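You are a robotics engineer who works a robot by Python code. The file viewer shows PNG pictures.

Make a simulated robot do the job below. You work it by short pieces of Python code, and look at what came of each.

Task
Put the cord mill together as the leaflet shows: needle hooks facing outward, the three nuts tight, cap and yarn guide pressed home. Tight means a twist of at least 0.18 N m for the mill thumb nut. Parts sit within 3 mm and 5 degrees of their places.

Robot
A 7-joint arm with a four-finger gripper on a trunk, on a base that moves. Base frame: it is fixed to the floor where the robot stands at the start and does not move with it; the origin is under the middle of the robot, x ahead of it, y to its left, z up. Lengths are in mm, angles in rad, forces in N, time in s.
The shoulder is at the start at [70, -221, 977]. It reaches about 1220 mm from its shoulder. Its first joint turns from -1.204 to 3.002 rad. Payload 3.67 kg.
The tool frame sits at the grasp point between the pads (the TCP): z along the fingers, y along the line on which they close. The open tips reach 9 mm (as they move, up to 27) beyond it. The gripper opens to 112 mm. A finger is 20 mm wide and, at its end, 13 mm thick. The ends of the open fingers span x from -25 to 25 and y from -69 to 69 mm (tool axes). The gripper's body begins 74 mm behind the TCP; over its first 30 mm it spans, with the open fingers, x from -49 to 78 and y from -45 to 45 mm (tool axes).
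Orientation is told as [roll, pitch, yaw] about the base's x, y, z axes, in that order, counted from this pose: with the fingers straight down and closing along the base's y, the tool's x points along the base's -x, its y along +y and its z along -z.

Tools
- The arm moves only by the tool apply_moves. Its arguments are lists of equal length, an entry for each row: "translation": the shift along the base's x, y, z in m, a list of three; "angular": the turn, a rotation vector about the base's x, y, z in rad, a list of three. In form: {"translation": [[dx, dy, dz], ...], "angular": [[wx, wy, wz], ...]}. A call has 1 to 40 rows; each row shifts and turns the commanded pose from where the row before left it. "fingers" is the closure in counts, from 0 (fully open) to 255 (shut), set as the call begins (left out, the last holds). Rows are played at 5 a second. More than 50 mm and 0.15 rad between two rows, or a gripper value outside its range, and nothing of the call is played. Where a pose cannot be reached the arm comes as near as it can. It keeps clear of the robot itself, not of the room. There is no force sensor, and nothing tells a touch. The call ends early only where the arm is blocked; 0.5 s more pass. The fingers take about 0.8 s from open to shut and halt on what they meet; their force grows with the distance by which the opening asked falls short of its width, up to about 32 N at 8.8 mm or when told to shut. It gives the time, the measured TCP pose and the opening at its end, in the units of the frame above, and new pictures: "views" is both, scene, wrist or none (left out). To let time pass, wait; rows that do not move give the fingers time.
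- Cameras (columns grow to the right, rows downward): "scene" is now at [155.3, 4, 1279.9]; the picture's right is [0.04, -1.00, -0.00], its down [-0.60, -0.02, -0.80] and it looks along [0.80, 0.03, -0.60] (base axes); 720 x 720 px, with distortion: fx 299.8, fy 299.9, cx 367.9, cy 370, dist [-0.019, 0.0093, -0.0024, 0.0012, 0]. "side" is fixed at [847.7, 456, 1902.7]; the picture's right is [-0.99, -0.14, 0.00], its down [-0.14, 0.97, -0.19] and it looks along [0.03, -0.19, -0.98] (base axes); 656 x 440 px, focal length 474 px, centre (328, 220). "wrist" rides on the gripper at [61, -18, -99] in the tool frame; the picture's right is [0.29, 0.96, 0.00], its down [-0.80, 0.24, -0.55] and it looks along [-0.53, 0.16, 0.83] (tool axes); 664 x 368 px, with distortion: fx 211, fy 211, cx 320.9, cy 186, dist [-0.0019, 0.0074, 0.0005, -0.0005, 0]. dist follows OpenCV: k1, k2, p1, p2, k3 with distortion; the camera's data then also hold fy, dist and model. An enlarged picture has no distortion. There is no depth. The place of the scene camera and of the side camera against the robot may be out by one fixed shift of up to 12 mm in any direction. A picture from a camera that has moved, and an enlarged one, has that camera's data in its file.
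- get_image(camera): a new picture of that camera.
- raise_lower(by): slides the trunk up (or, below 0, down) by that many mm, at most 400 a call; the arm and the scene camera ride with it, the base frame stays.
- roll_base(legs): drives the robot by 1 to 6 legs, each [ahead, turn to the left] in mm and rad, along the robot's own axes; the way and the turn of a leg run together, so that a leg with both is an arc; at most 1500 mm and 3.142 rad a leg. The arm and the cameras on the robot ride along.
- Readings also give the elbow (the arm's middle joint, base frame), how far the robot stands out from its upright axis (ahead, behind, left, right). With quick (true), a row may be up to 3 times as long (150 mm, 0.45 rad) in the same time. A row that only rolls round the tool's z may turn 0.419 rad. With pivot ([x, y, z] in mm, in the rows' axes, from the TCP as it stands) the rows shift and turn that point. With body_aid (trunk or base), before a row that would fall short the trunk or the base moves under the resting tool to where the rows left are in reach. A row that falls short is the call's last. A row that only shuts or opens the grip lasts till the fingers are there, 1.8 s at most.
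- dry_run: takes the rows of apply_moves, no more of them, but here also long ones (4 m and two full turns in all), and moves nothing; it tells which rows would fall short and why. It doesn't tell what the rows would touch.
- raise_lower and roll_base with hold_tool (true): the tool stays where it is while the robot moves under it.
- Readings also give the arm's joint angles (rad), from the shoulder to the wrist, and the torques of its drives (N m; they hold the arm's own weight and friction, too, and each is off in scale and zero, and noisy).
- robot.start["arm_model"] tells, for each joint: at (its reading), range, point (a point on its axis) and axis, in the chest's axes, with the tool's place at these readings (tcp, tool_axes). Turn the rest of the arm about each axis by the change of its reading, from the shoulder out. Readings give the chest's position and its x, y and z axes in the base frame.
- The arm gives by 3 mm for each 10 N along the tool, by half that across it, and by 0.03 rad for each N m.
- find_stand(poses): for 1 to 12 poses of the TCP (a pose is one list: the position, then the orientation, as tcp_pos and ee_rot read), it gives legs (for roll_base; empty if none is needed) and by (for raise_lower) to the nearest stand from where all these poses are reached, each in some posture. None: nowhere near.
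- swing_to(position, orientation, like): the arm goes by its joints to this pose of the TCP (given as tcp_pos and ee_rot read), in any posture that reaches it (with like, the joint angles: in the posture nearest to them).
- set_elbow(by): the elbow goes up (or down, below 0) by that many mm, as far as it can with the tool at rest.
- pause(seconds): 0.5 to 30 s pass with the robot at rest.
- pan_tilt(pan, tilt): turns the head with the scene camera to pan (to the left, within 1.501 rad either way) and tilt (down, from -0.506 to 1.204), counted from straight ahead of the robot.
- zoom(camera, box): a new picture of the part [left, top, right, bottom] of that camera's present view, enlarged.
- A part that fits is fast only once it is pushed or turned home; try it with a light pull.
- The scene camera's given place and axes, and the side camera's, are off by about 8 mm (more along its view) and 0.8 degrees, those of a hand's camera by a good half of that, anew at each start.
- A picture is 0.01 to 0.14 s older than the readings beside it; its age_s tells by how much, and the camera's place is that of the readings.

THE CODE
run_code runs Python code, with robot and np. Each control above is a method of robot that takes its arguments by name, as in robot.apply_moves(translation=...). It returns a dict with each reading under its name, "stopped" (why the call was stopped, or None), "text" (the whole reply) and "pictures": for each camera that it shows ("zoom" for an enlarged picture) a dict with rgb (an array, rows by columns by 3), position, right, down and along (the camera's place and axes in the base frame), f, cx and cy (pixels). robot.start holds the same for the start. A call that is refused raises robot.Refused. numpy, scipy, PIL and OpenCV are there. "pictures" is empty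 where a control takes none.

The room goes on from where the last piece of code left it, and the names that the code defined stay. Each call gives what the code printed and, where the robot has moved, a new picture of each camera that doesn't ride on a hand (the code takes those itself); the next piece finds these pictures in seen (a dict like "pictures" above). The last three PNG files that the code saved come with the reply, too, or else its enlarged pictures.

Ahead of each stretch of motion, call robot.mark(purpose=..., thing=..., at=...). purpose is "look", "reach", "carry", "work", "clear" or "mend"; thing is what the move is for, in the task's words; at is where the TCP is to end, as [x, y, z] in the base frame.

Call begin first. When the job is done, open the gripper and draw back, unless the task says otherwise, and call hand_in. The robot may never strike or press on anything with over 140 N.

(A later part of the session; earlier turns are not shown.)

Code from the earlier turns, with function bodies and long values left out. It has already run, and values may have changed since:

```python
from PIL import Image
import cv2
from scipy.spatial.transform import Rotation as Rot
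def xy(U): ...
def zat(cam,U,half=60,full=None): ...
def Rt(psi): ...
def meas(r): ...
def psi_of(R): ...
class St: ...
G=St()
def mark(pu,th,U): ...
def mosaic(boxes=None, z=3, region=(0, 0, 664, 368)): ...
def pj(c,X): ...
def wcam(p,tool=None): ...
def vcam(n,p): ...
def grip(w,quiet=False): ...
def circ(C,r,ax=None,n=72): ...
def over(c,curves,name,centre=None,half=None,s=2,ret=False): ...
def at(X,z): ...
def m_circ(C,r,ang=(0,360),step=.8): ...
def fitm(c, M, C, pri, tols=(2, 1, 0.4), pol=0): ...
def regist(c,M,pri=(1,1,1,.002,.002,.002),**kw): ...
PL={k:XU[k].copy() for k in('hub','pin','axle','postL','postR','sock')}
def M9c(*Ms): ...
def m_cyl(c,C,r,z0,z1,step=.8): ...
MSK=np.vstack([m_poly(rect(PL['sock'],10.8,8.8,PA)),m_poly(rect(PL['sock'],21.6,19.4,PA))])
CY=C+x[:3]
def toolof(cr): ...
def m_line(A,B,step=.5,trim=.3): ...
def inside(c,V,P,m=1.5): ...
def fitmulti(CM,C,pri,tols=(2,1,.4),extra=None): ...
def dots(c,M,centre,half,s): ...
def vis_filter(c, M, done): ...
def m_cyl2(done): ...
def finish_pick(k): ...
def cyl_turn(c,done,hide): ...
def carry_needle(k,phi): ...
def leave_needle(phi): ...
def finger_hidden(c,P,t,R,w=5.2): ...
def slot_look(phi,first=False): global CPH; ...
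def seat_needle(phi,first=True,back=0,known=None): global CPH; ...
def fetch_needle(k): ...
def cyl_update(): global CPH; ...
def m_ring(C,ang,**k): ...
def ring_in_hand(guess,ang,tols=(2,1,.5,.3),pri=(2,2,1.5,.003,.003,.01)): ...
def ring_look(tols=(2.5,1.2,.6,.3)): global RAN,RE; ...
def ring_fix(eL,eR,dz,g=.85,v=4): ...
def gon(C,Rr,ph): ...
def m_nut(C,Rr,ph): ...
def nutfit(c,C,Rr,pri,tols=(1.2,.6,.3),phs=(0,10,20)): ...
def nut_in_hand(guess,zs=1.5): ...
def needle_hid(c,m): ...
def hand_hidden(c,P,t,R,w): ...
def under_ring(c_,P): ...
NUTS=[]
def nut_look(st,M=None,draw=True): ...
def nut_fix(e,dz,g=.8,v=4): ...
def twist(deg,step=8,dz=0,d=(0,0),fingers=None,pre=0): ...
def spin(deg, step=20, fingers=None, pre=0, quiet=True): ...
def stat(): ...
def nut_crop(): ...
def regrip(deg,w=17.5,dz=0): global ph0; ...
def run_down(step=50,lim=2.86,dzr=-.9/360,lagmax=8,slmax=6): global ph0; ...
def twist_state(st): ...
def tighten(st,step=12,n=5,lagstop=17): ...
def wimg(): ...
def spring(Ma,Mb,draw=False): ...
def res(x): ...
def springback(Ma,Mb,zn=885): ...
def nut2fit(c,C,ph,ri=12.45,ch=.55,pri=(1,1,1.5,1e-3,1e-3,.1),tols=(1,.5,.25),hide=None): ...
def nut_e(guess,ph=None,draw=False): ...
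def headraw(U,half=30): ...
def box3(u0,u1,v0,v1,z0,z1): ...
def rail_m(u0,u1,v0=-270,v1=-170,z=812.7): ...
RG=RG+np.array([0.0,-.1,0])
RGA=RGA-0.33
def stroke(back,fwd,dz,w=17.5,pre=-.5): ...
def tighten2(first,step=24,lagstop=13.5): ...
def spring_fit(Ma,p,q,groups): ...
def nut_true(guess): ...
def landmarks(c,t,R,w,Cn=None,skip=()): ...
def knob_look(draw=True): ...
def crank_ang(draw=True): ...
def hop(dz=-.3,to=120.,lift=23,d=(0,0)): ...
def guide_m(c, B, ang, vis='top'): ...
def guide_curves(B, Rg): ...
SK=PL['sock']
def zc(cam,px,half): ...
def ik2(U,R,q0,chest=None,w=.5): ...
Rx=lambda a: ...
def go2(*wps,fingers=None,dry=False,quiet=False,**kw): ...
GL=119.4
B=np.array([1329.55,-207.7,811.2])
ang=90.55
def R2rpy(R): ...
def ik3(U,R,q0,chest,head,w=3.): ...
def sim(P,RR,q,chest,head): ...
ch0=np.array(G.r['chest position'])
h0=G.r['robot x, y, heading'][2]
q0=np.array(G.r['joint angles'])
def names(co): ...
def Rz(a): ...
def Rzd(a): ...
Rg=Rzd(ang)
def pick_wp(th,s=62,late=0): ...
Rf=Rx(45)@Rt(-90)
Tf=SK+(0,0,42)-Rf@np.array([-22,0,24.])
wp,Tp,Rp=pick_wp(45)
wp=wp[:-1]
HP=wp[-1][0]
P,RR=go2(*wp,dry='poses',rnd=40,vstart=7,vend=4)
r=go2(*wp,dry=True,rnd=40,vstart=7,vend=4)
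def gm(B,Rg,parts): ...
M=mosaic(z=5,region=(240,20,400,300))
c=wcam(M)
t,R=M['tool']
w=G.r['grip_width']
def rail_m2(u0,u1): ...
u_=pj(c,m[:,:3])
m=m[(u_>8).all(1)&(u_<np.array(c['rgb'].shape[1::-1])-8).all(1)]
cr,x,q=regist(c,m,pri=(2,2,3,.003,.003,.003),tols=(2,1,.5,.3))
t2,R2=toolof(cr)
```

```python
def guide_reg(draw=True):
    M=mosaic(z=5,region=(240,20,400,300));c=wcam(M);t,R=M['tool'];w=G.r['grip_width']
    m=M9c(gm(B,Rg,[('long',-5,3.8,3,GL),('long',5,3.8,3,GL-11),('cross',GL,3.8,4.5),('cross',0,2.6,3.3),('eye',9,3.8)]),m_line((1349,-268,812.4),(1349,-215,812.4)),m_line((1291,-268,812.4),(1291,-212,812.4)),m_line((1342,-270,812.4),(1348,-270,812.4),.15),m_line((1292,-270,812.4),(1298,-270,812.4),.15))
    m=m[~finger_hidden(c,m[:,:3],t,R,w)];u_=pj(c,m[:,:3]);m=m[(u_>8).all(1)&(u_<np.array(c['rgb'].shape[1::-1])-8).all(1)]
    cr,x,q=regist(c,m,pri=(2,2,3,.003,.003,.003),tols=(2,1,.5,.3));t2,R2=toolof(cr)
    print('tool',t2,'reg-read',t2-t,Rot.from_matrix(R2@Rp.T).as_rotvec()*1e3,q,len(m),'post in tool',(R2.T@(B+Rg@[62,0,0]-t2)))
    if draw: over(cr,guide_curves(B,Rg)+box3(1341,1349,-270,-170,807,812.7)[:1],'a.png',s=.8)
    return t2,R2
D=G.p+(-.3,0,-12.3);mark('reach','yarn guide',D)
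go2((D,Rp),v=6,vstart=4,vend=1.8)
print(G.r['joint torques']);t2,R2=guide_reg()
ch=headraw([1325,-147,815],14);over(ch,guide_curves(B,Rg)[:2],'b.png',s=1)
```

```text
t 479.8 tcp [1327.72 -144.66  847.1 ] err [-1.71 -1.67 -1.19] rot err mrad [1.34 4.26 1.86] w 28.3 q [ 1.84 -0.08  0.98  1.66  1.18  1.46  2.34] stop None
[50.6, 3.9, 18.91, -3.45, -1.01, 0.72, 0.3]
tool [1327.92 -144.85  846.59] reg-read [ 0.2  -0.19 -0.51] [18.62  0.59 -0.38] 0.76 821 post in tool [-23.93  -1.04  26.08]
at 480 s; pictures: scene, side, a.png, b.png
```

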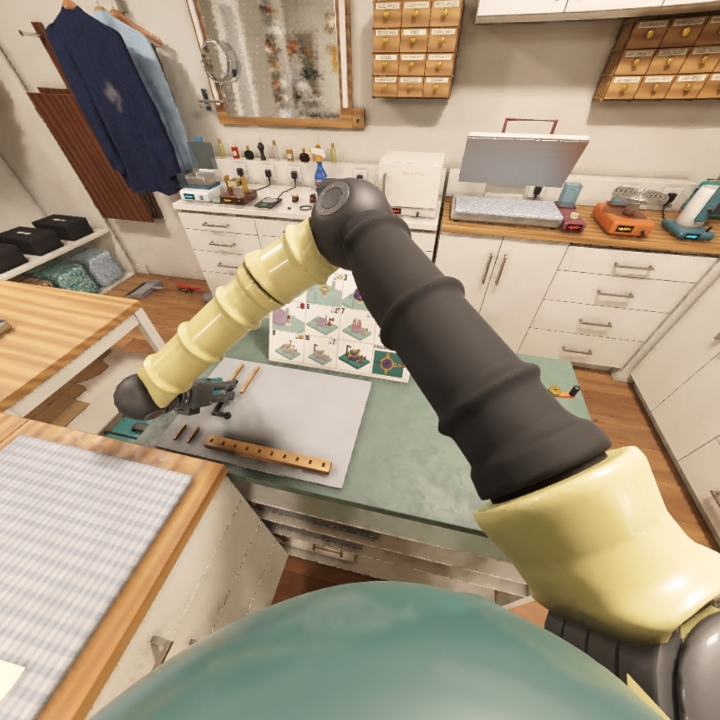

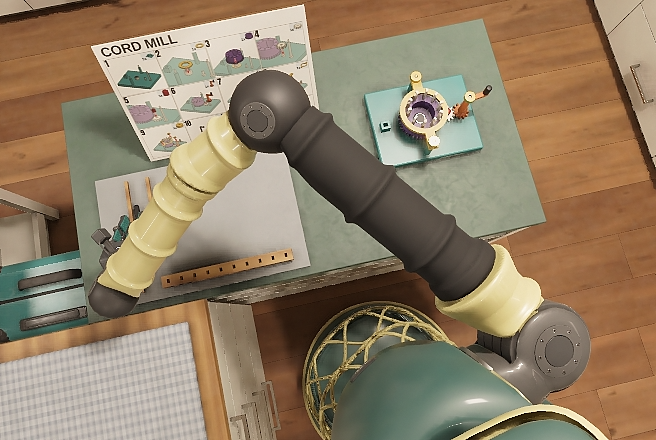

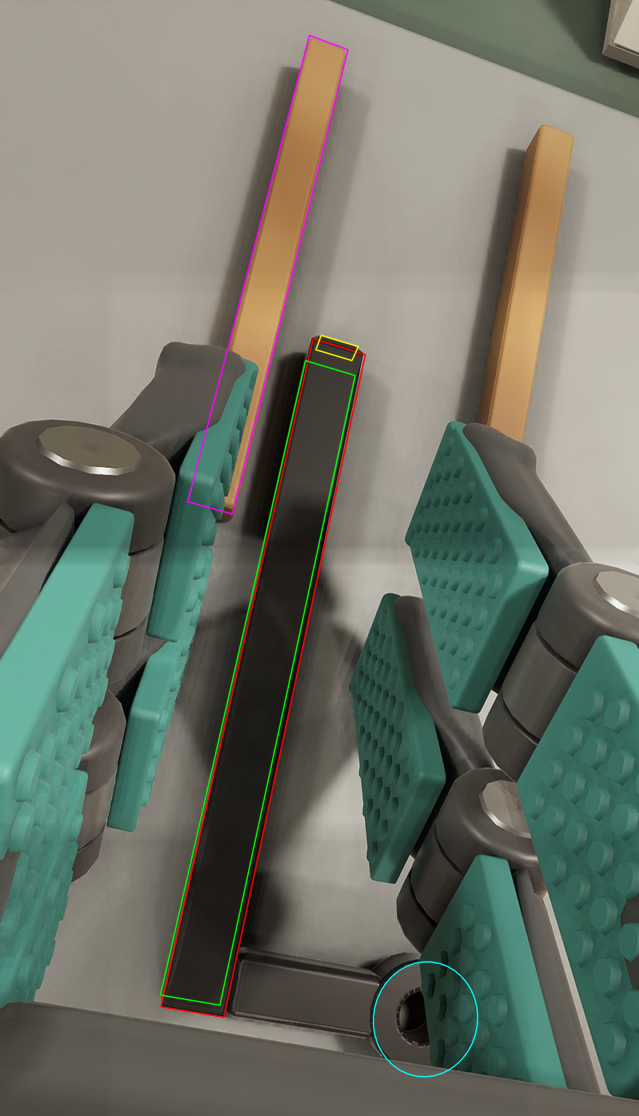

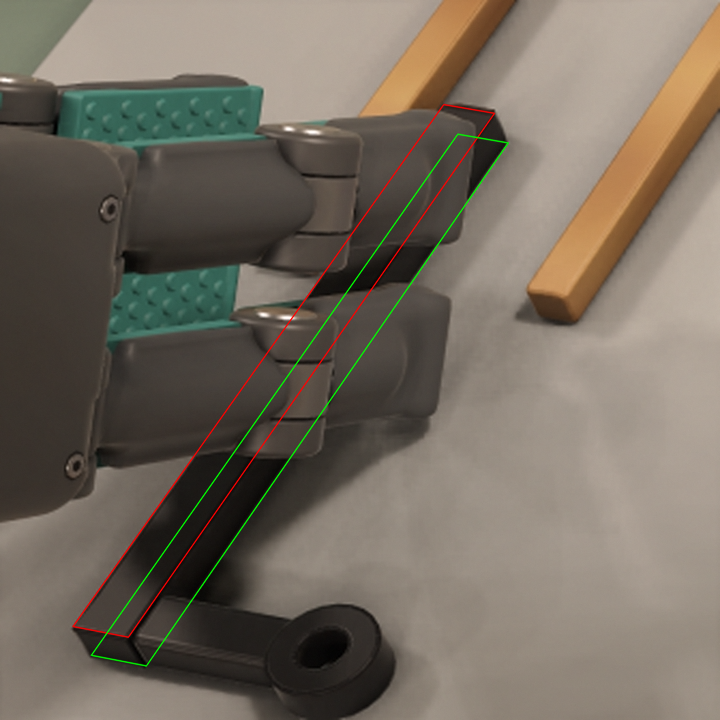

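```python
grip(0)
def guide_in_hand(Bt,Rgt,draw=True,pri=(1.5,1,1.5,.02,.02,.02)):
    M=mosaic(z=5,region=(240,20,400,300));c=wcam(M);t,R=M['tool'];w=G.r['grip_width']
    Bw=t+R@Bt;Rw=R@Rgt
    m=gm(Bw,Rw,[('long',-5,3.8,3,GL),('long',5,3.8,3,GL-11),('cross',GL,3.8,4.5),('cross',0,2.6,3.3),('cross',2,4,4.3),('eye',9,3.8),('eye',4,3.8)])
    m=m[~hand_hidden(c,m[:,:3],t,R,w)|(~finger_hidden(c,m[:,:3],t,R,w)&(((m[:,:3]-Bw)@Rw[:,0])<40))];u_=pj(c,m[:,:3]);m=m[(u_>8).all(1)&(u_<np.array(c['rgb'].shape[1::-1])-8).all(1)]
    C=Bw+Rw@[62,0,0];x,q=fitm(c,m,C,pri,tols=(2,1,.5,.3));dR=Rot.from_rotvec(x[3:]).as_matrix();Bw=C+x[:3]+dR@(Bw-C);Rw=dR@Rw
    print('guide: moved',x[:3],x[3:]*1e3,q,len(m),'bottom in tool',R.T@(Bw-t))
    if draw:
        im=over(c,guide_curves(Bw,Rw),None,s=.8,ret=True)
        for p_ in pj(c,(m[:,:3]-C)@dR.T+C+x[:3]): cv2.circle(im,tuple(int(v*.8) for v in p_),1,(255,255,255),-1)
        Image.fromarray(im).save('a.png')
    return R.T@(Bw-t),R.T@Rw
Bt0=R2.T@(B-t2);Rgt0=R2.T@Rg;Bt0[1]-=(Bt0+Rgt0@[62,0,0])[1]+.2
Bt,Rgt=guide_in_hand(Bt0,Rgt0,pri=(.7,.7,.7,.006,.006,.01));print(Bt0,Rgt0,Rgt)
```

```text
t 480.6 tcp [1327.84 -144.92  846.9 ] err [-1.6  -1.92 -1.39] rot err mrad [1.34 4.26 1.86] w 9.9 q [ 1.84 -0.08  0.98  1.66  1.18  1.46  2.34] stop None
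guide: moved [-0.03 -0.85  0.25] [ -1.51   0.56 -10.65] 0.85 175 bottom in tool [21.56  0.48 69.46]
[20.72 -0.22 69.1 ] [[-0.72 -0.    0.69]
 [ 0.    1.    0.  ]
 [-0.69  0.   -0.72]] [[-0.72 -0.01  0.69]
 [-0.01  1.   -0.  ]
 [-0.69 -0.01 -0.72]]
at 481 s; pictures: scene, side, a.png
```

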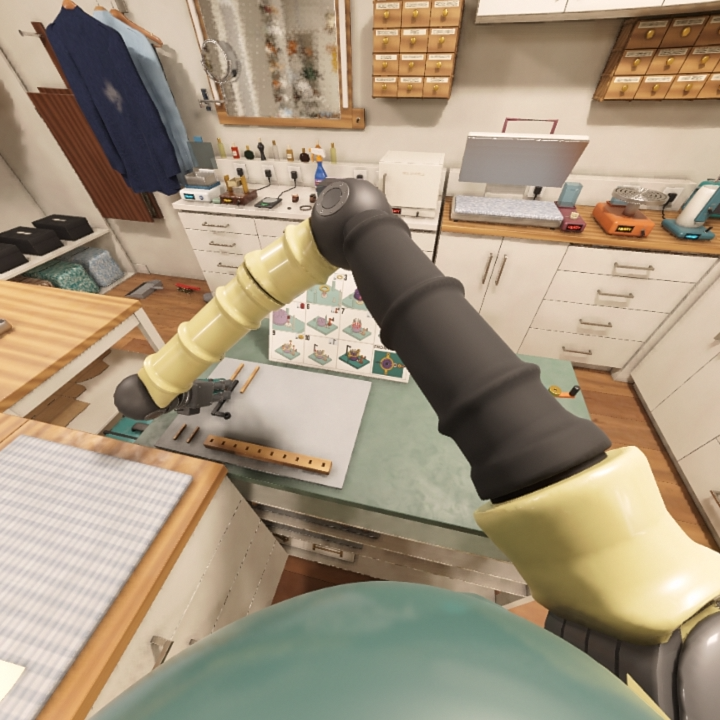

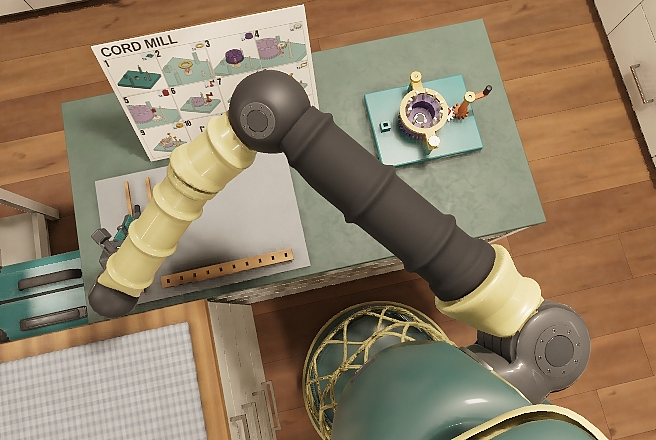

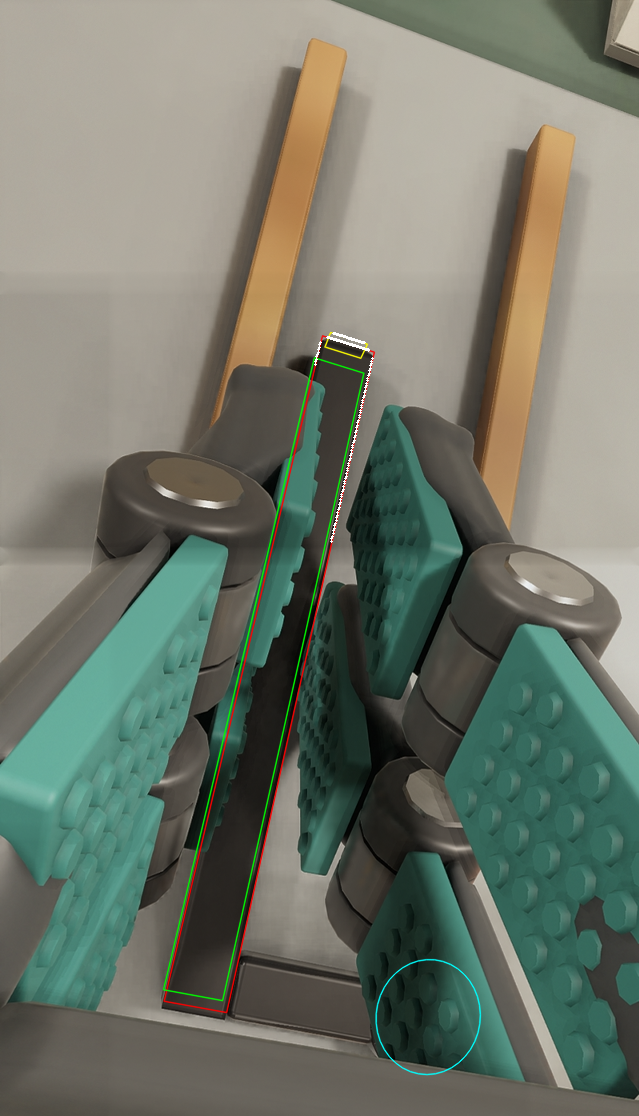

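```python
def guide_in_hand(Bt,Rgt,draw=True,pri=(1.5,1,1.5,.02,.02,.02),M=None):
    M=M or mosaic(z=5,region=(240,20,400,300));c=wcam(M);t,R=M['tool']
    Bw=t+R@Bt;Rw=R@Rgt;P=lambda s,a,h:Bw+Rw@np.array([s,a,h])
    m=M9c(gm(Bw,Rw,[('long',5,3.8,3,52),('long',5,3.8,80,108),('long',-5,3.8,2.5,7),('long',-5,3.8,100,GL),('cross',GL,3.8,4.5),('cross',0,2.6,3.3)]),m_line(P(GL-10,7,3),P(GL-10,26,3),.3),m_line(P(GL,7,3),P(GL,27,3),.3))
    C=Bw+Rw@[62,0,0];x,q=fitm(c,m,C,pri,tols=(2,1,.5,.3));dR=Rot.from_rotvec(x[3:]).as_matrix();B2=C+x[:3]+dR@(Bw-C);R2_=dR@Rw
    print('guide: moved (own axes)',Rw.T@x[:3],Rw.T@x[3:]*1e3,q,len(m),'bottom in tool',R.T@(B2-t))
    if draw:
        im=over(c,guide_curves(B2,R2_),None,s=.8,ret=True)
        for p_ in pj(c,(m[:,:3]-C)@dR.T+C+x[:3])[::3]: cv2.circle(im,tuple(int(v*.8) for v in p_),1,(255,255,255),-1)
        G.last['gim']=im
    return R.T@(B2-t),R.T@R2_
M0=mosaic(z=5,region=(240,20,400,300))
Bt,Rgt=guide_in_hand(Bt0,Rgt0,pri=(.7,.7,.3,.002,.002,.01),M=M0);i0=G.last['gim']
Rf=Rzd(0.2)@Rx(90)@Rzd(90)@Rgt.T   # tool axes with the guide upright, arm toward -u
Tf=SK+(0,0,6)-Rf@Bt;print(Tf,Rot.from_matrix(Rf@(Rx(45)@Rt(-90)).T).as_rotvec()*1e3)
mark('carry','yarn guide',Tf)
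go2((G.p+(0,0,24),Rp),v=12,vstart=3,vend=9)
M1=mosaic(z=5,region=(240,20,400,300));Bt1,Rgt1=guide_in_hand(Bt,Rgt,pri=(.4,.4,.4,.015,.015,.015),M=M1)
Image.fromarray(np.hstack([i0,G.last['gim']])).save('a.png')
```

```text
guide: moved (own axes) [ 0.29 -0.02  0.26] [ -0.07   1.24 -11.46] 0.84 414 bottom in tool [20.74  0.47 68.65]
[ 717.03 -300.31  913.18] [ 19.88 -11.05   4.08]
t 481.6 tcp [1327.86 -143.43  870.7 ] err [-1.57 -0.44 -1.59] rot err mrad [1.34 4.26 1.86] w 9.9 q [ 1.87 -0.07  1.    1.67  1.2   1.47  2.32] stop None
guide: moved (own axes) [ 0.12 -0.04 -0.23] [-13.58   8.91   1.14] 1.0 413 bottom in tool [20.88  0.36 68.33]
at 482 s; pictures: scene, side, a.png
```

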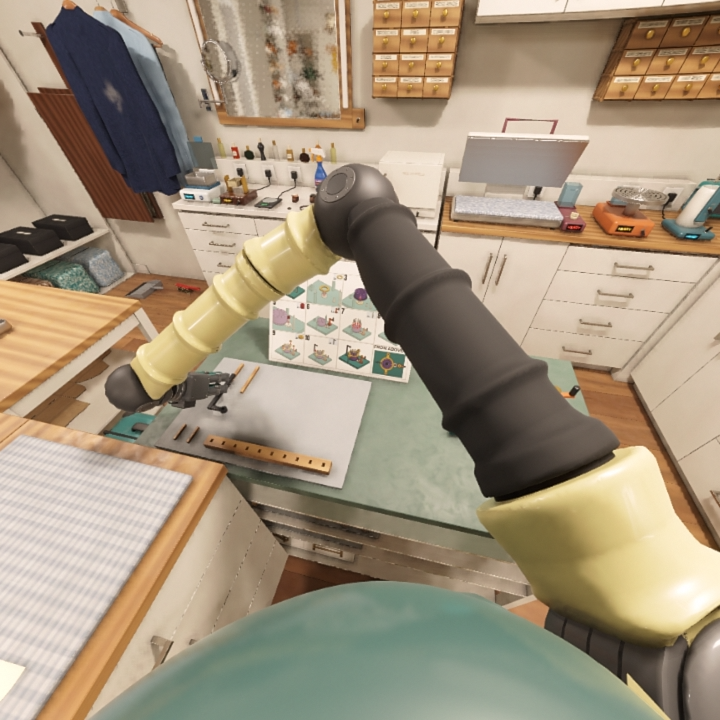

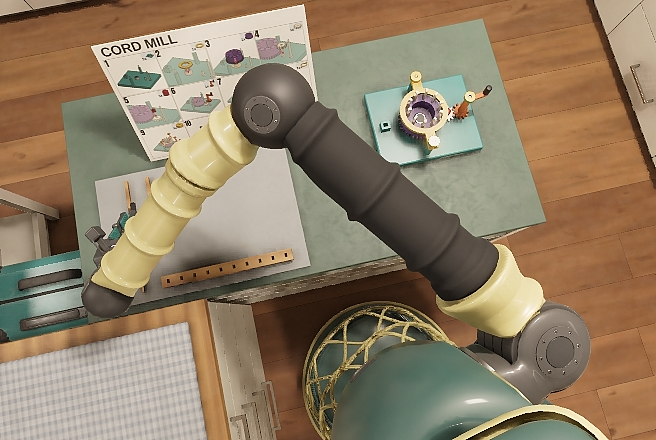

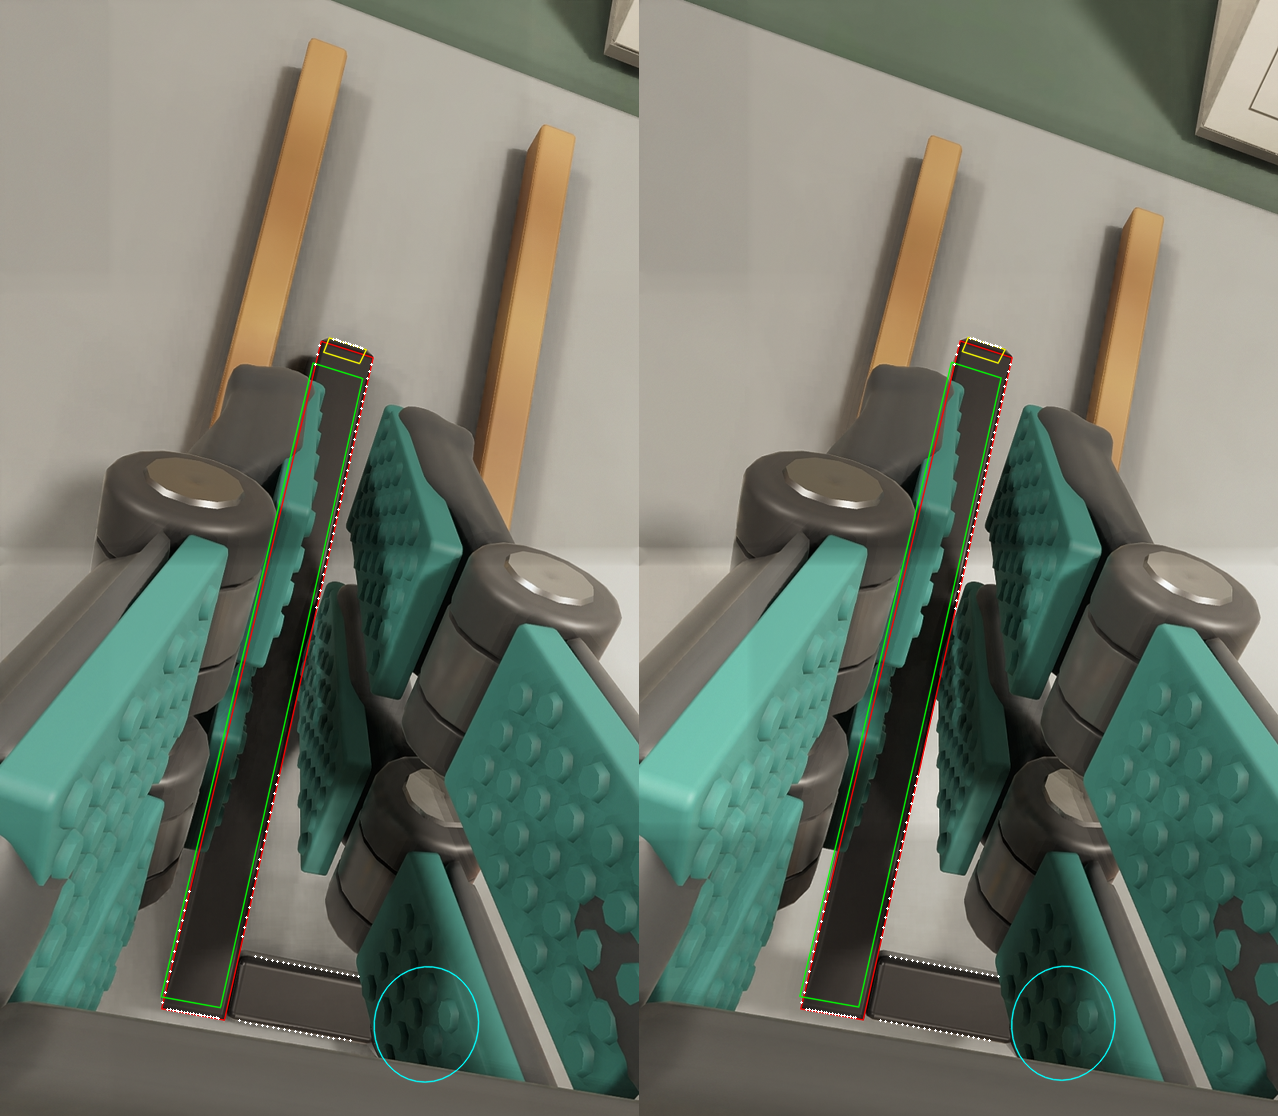

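```python
Bt,Rgt=Bt1,Rgt1
R45=Rx(45)@Rt(-90)
Rf=Rot.from_rotvec([.008,-.008,.0035]).as_matrix()@R45
Tf=SK+(0,0,7)-Rf@Bt-np.array([-1,-1.5,-2.5]);print(Tf)
wp=[(np.array([1300,-143,935.]),Rx(-40)@Rt(-90)),(np.array([900,-175,968.]),Rx(17)@Rt(-90)),(np.array([765,-225,965.]),Rx(39)@Rt(-90)),(at(Tf,950),Rf),(Tf,Rf)]
r=go2(*wp,dry=True,rnd=40,v=40,vstart=10,vend=3.5,acc=9);print(r['text'])
if 'every row' in r['text']:
    mark('carry','yarn guide',Tf)
    go2(*wp,rnd=40,v=40,vstart=10,vend=3.5,acc=9)
    M2=mosaic(z=5,region=(240,20,400,300));Bt2,Rgt2=guide_in_hand(Bt,Rgt,pri=(.4,.4,.4,.015,.015,.015),M=M2)
    Image.fromarray(G.last['gim']).save('a.png')
    t,R=meas(G.r);ch=headraw([705,-266,900],50);over(ch,guide_curves(t+R@Bt2,R@Rgt2),'b.png',s=1.3)
```

```text
[ 718.09 -297.74  916.97]
every row is in reach
t 486.5 tcp [ 717.26 -298.89  915.4 ] err [-0.83 -1.15 -1.57] rot err mrad [-6.27 -5.43  1.71] w 9.9 q [1.82 1.23 1.1  1.74 2.28 1.76 0.99] stop None
guide: moved (own axes) [-0.77  0.1  -0.71] [ -1.98 -10.94  -0.28] 0.86 414 bottom in tool [20.48  0.47 69.87]
at 486 s; pictures: scene, side, a.png, b.png
```

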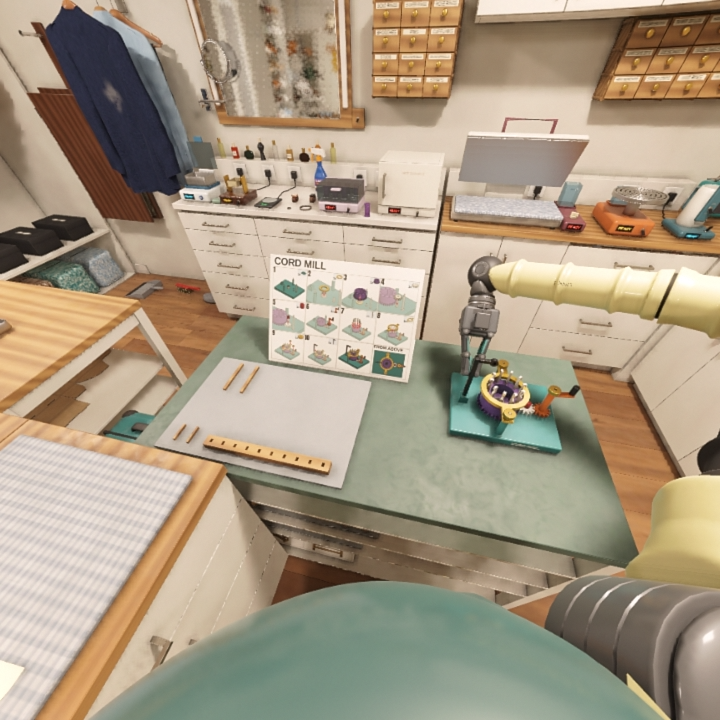

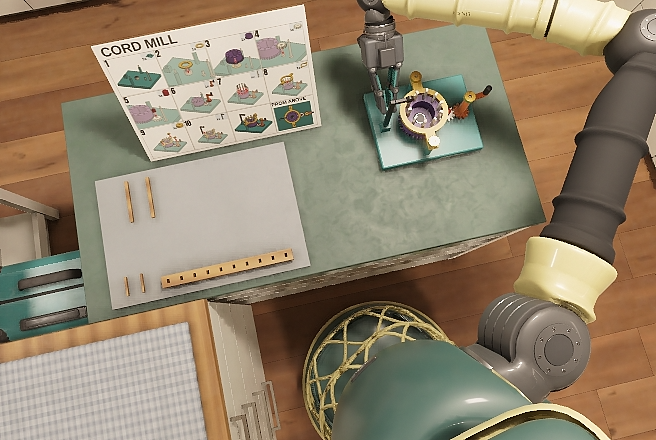

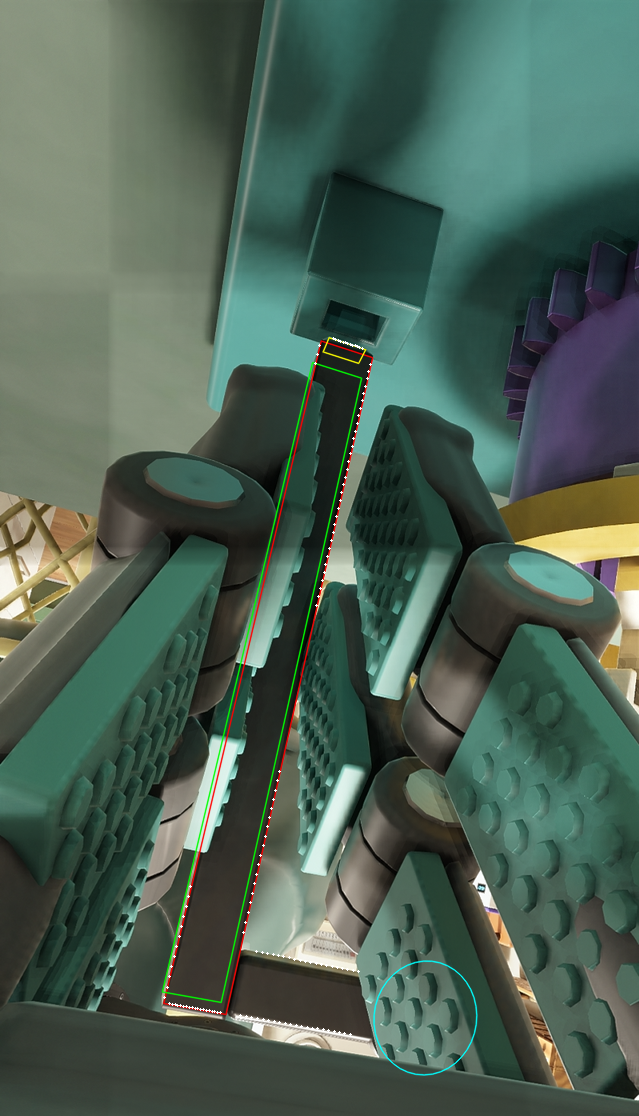

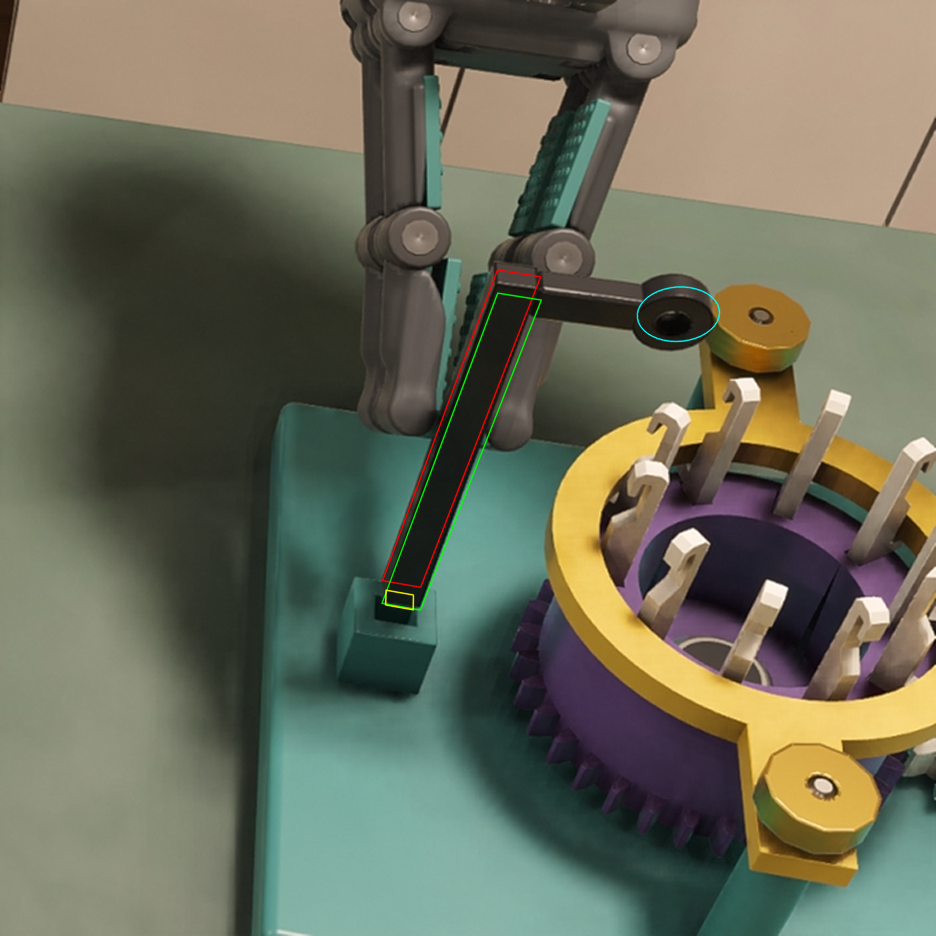

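```python
def sock_m(c):
    Rs=Rzd(.2);P=lambda x,y,z:SK+Rs@np.array([x,y,z]);o=[]
    for hx,hy in((10.8,9.7),):
        for s in(1,-1): o+=[m_line(P(s*hx,-hy,0),P(s*hx,hy,0),.3),m_line(P(-hx,s*hy,0),P(hx,s*hy,0),.3)]
    sv=np.sign(c['t'][1]-SK[1])
    for s in(1,-1): o.append(m_line(P(s*10.8,sv*9.7,-1),P(s*10.8,sv*9.7,-20),.4))
    return M9c(*o)
def guide_sil(c,Bw,Rw,s0=2.5,s1=None):
    s1=s1 or GL-12;P=lambda s,a,h:Bw+Rw@np.array([s,a,h]);cs_=[(a,h) for a in(-5,5) for h in(-4,4)]
    q0=pj(c,[P(10,0,0),P(100,0,0)]);d=q0[1]-q0[0];n=np.array([-d[1],d[0]]);v=[(pj(c,P(55,a,h))[0]-q0[0])@n for a,h in cs_]
    o=[m_line(P(s0,*np.array(cs_[i])*.97),P(s1,*np.array(cs_[i])*.97),.5) for i in(int(np.argmin(v)),int(np.argmax(v)))]
    return M9c(*o)
def ghid(c,Bw,Rw,X):
    P=lambda s,a,h:Bw+Rw@np.array([s,a,h])
    return inside(c,np.array([P(s,a,h) for s in(0,GL) for a in(-5.5,5.5) for h in(-4.5,4.5)]),X,2)|inside(c,np.array([P(s,a,h) for s in(GL-14,GL+4) for a in(0,47) for h in(-4.5,4.5)]),X,2)
def guide_look(draw=True,smin=2.5):
    M=mosaic(z=5,region=(240,20,430,300));cw=wcam(M);t,R=M['tool'];w=G.r['grip_width'];Bw=t+R@Bt;Rw=R@Rgt
    mr=m_ring(RG,RGA,hr=.01)
    m=M9c(MSK,sock_m(cw),m_cyl(cw,CY,44,845,868)[:0]);m=m[~finger_hidden(cw,m[:,:3],t,R,w)&~ghid(cw,Bw,Rw,m[:,:3])]
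    cw,x,q=regist(cw,m,pri=(2,2,2,.003,.003,.003),tols=(2,1,.5,.3));t2,R2=toolof(cw);print('wrist reg',t2-t,q,len(m));Bw=t2+R2@Bt;Rw=R2@Rgt
    print('  by wrist alone: foot-socket',Bw-SK,'lean u,v mrad',Rw[:2,0]*1e3)
    cams=[]
    for nm in('head','side'):
        c=headraw([690,-266,895],60) if nm=='head' else vcam('side',zat('side',np.array([690,-266,895.]),55))
        m=M9c(MSK,MSK,sock_m(c),mr,m_circ(PL['postL'],2.1,step=.15),m_circ(PL['postR'],2.1,step=.15));m=needle_hid(c,m[~ghid(c,Bw,Rw,m[:,:3])&~hand_hidden(c,m[:,:3],t2,R2,w)])
        for N_ in NUTS[:2]: m=m[~(inside(c,np.vstack([circ(N_,13.3),circ(N_-(0,0,10),13.3)]),m[:,:3],3)&(m[:,2]<890))]
        u_=pj(c,m[:,:3]);m=m[(u_>8).all(1)&(u_<np.array(c['rgb'].shape[1::-1])-8).all(1)]
        c,x,q=regist(c,m,pri=(1.5,1.5,1.5,.002,.002,.002),tols=(3,1.5,.7,.4));print(nm,'reg',q,len(m));cams.append(c)
    ch,cs=cams
    for it in range(2):
        P=lambda s,a,h:Bw+Rw@np.array([s,a,h])
        mw=M9c(gm(Bw,Rw,[('long',5,3.8,max(3,smin),52),('long',5,3.8,80,108),('long',-5,3.8,100,GL)]+([('long',-5,3.8,2.5,7),('cross',0,2.6,3.3)] if smin<3 else [])))
        mh=M9c(guide_sil(ch,Bw,Rw,smin+3,52),gm(Bw,Rw,[('eye',4,-4)]),m_line(P(GL-9.8,10,-3),P(GL-9.8,28,-3),.3),m_line(P(GL-.2,14,3),P(GL-.2,28,3),.3))
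        ms=M9c(guide_sil(cs,Bw,Rw,smin+3,50),m_line(P(GL-9.8,10,-3),P(GL-9.8,28,-3),.3),m_line(P(GL-.2,14,3),P(GL-.2,28,3),.3))
        C=P(30,0,0);x,q=fitmulti([(cw,mw),(ch,mh),(cs,ms)],C,(1,1.5,1,.015,.008,.015),tols=(1.5,.8,.4) if it==0 else(.6,.3));dR=Rot.from_rotvec(x[3:]).as_matrix();Bw=C+x[:3]+dR@(Bw-C);Rw=dR@Rw
    yaw=np.degrees(np.arctan2(-Rw[1,1],-Rw[0,1]))
    print('  all: FOOT-SOCKET',Bw-SK,'lean u,v mrad',Rw[:2,0]*1e3,'yaw %.2f'%yaw,q,'| foot in tool',R2.T@(Bw-t2),'tq',np.array(G.r['joint torques'])[[0,2]])
    G.last.update(Bw=Bw,Rw=Rw,t=t2,R=R2,cams=(cw,ch,cs))
    if draw:
        sb=box3(SK[0]-5.4,SK[0]+5.4,SK[1]-4.4,SK[1]+4.4,0,SK[2])[:1]+box3(SK[0]-10.8,SK[0]+10.8,SK[1]-9.7,SK[1]+9.7,0,SK[2])[:1]
        gc=guide_curves(Bw,Rw)
        Image.fromarray(np.hstack([over(c,gc[:3]+sb,None,SK+(0,0,4),h,s,True)[:600,:600] for c,h,s in((cw,120,2.5),(ch,60,5),(cs,75,4))])).save('a.png')
        Image.fromarray(np.hstack([over(c,gc+[guide_curves(Bw-8*Rw[:,2],Rw)[3]],None,P(GL-20,18,0),h,s,True)[:600,:600] for c,h,s in((ch,150,2),(cs,150,2))])).save('b.png')
    return Bw-SK,Rw
e,Rw=guide_look()
```

```text
wrist reg [ 0.01  0.78 -1.11] 0.76 469
  by wrist alone: foot-socket [0.36 0.2  6.33] lean u,v mrad [-1.53 35.5 ]
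head reg 0.93 1363
side reg 0.91 1265
  all: FOOT-SOCKET [ 0.57 -0.18  6.61] lean u,v mrad [-3.01 42.77] yaw -2.51 [0.75, 0.46, 0.43] | foot in tool [20.96  0.15 67.87] tq [34.17 24.32]
at 486 s; pictures: a.png, b.png
```

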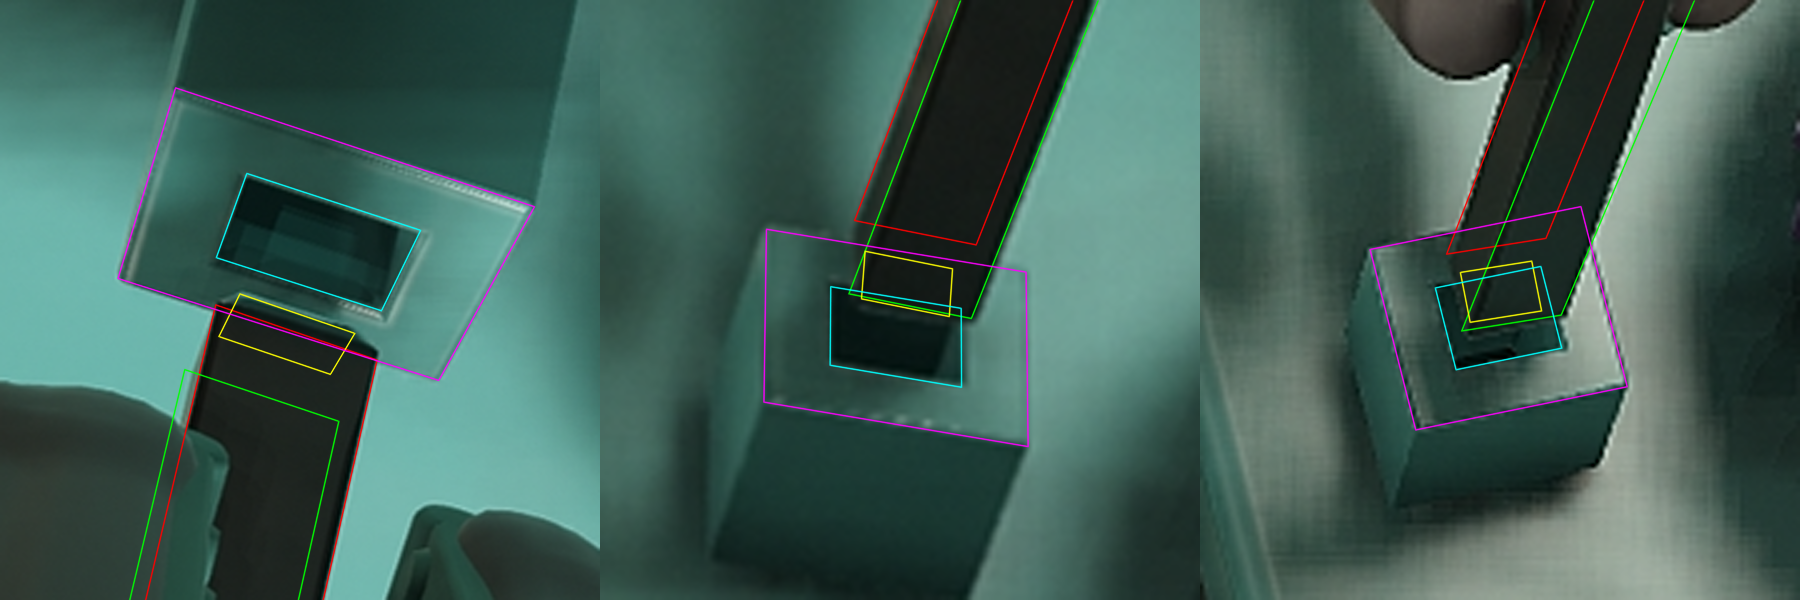

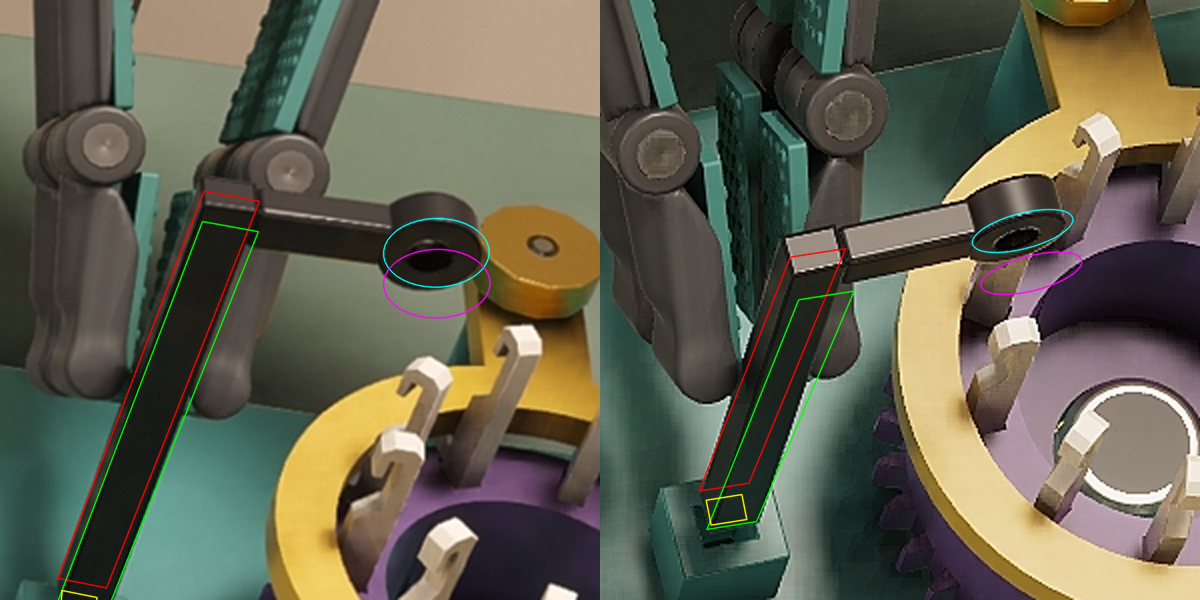

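```python
t2,R2=G.last['t'],G.last['R']
Rw0=Rzd(0.2)@Rx(90)@Rzd(90);Bw0=SK+(0.4,0.2,6.4)
Bt=R2.T@(Bw0-t2);Rgt=R2.T@Rw0
e,Rw=guide_look()
```

```text
wrist reg [ 0.    0.76 -1.1 ] 0.76 470
  by wrist alone: foot-socket [0.4  0.18 6.41] lean u,v mrad [-0.12  0.02]
head reg 0.92 1372
side reg 0.91 1264
  all: FOOT-SOCKET [0.35 0.22 6.49] lean u,v mrad [0.22 4.76] yaw 1.55 [0.81, 0.57, 0.96] | foot in tool [20.75  0.37 68.26] tq [34.17 24.32]
at 486 s; pictures: a.png, b.png
```

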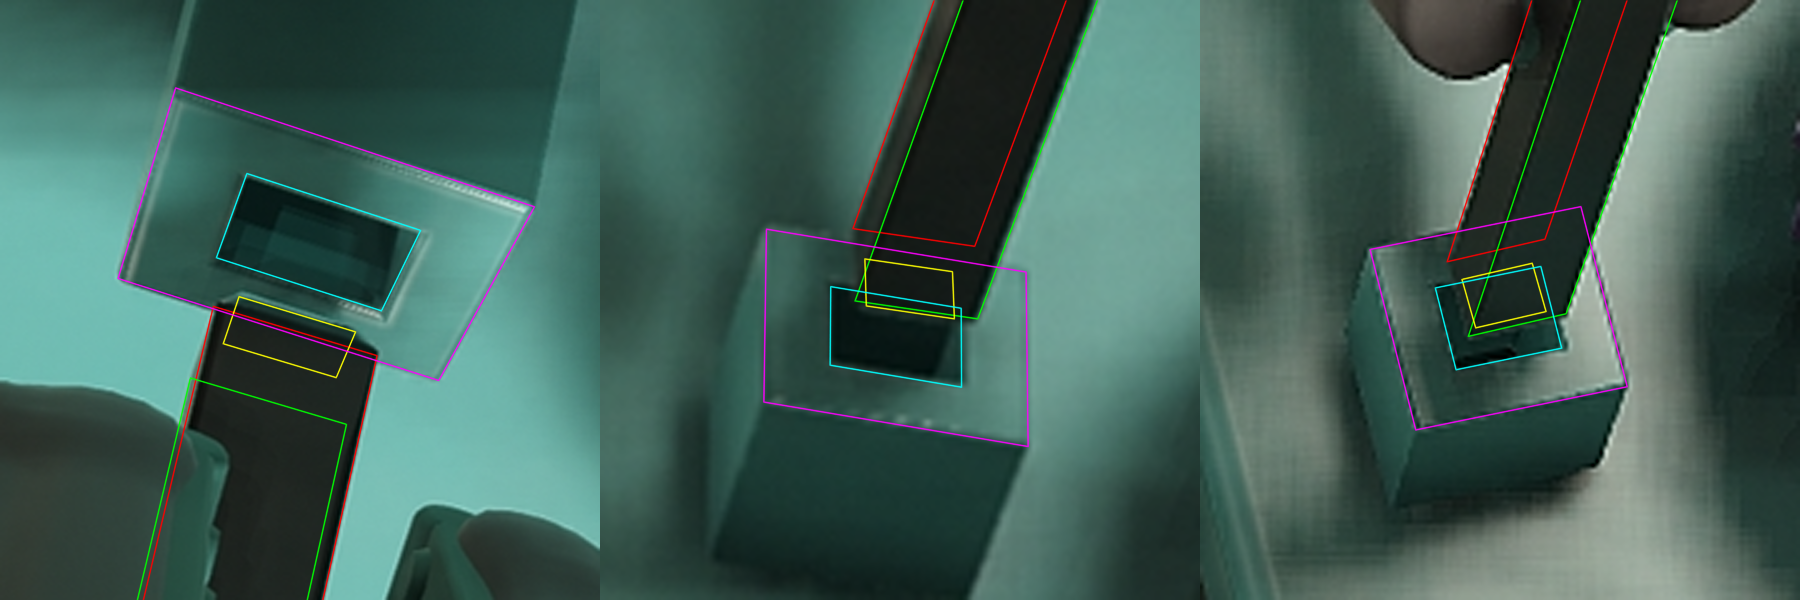

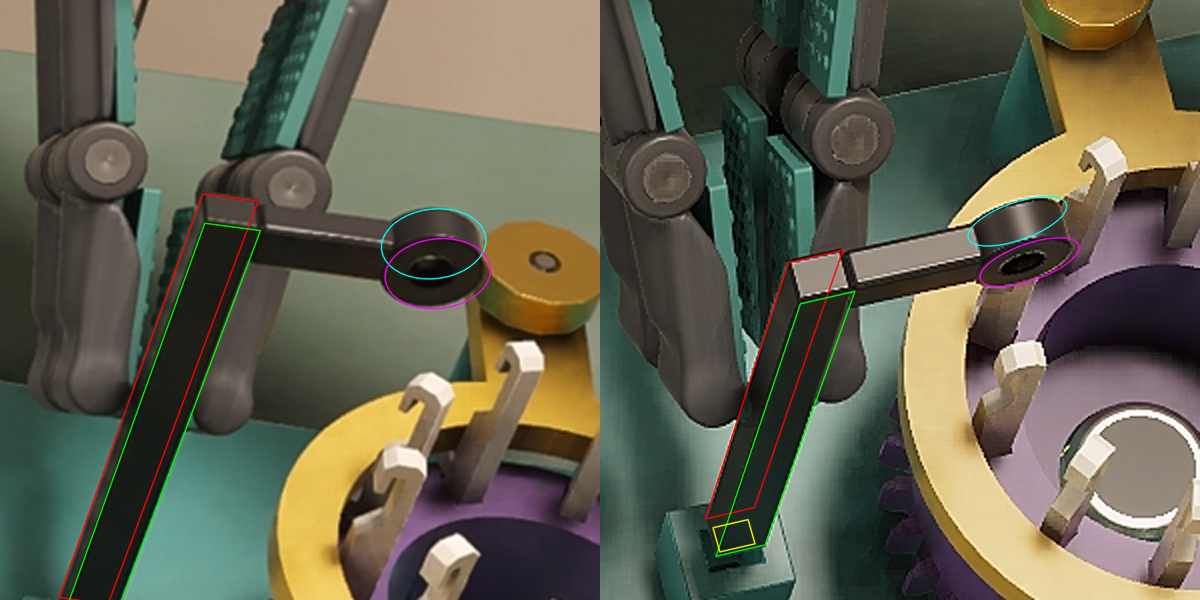

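```python
t2,R2=G.last['t'],G.last['R'];Bt=R2.T@(G.last['Bw']-t2);Rgt=R2.T@G.last['Rw']
def gmove(d,rv=(0,0,0),first=None,**kw):
    dR=Rot.from_rotvec(rv).as_matrix();F=G.p+G.R@Bt;R1=dR@G.R;d=np.array(d,float)
    w=[(F+d-R1@Bt,R1)]
    if first is not None: w=[(F+(d[0],d[1],first)-R1@Bt,R1)]+w
    go2(*w,quiet=True,**kw);p,R=meas(G.r);print('err',p-G.p,'rot',Rot.from_matrix(R@G.R.T).as_rotvec()*1e3,'tq',G.r['joint torques'],'w',G.r['grip_width'])
mark('carry','yarn guide',G.p+(0,0,-28))
gmove((-.3,-.2,-11.5),rv=(.003,0,np.radians(-1.0)),first=-4,v=3,vstart=2.5,vend=2,rnd=1)
e,Rw=guide_look(smin=8)
```

```text
err [-3.1  -0.66 -0.76] rot [ 0.64 -4.59  4.84] tq [32.48, -4.74, 25.38, 0.34, 1.37, 0.51, 0.39] w 9.9
wrist reg [ 1.63  0.8  -2.  ] 0.72 379
  by wrist alone: foot-socket [-0.62  1.37 -4.67] lean u,v mrad [  0.69 -11.29]
head reg 0.93 1219
side reg 0.93 1202
  all: FOOT-SOCKET [-0.29  0.31 -3.44] lean u,v mrad [-3.13 -0.97] yaw -0.17 [0.97, 0.73, 0.93] | foot in tool [20.62  0.01 66.64] tq [32.48 25.38]
at 488 s; pictures: scene, side, a.png, b.png
```

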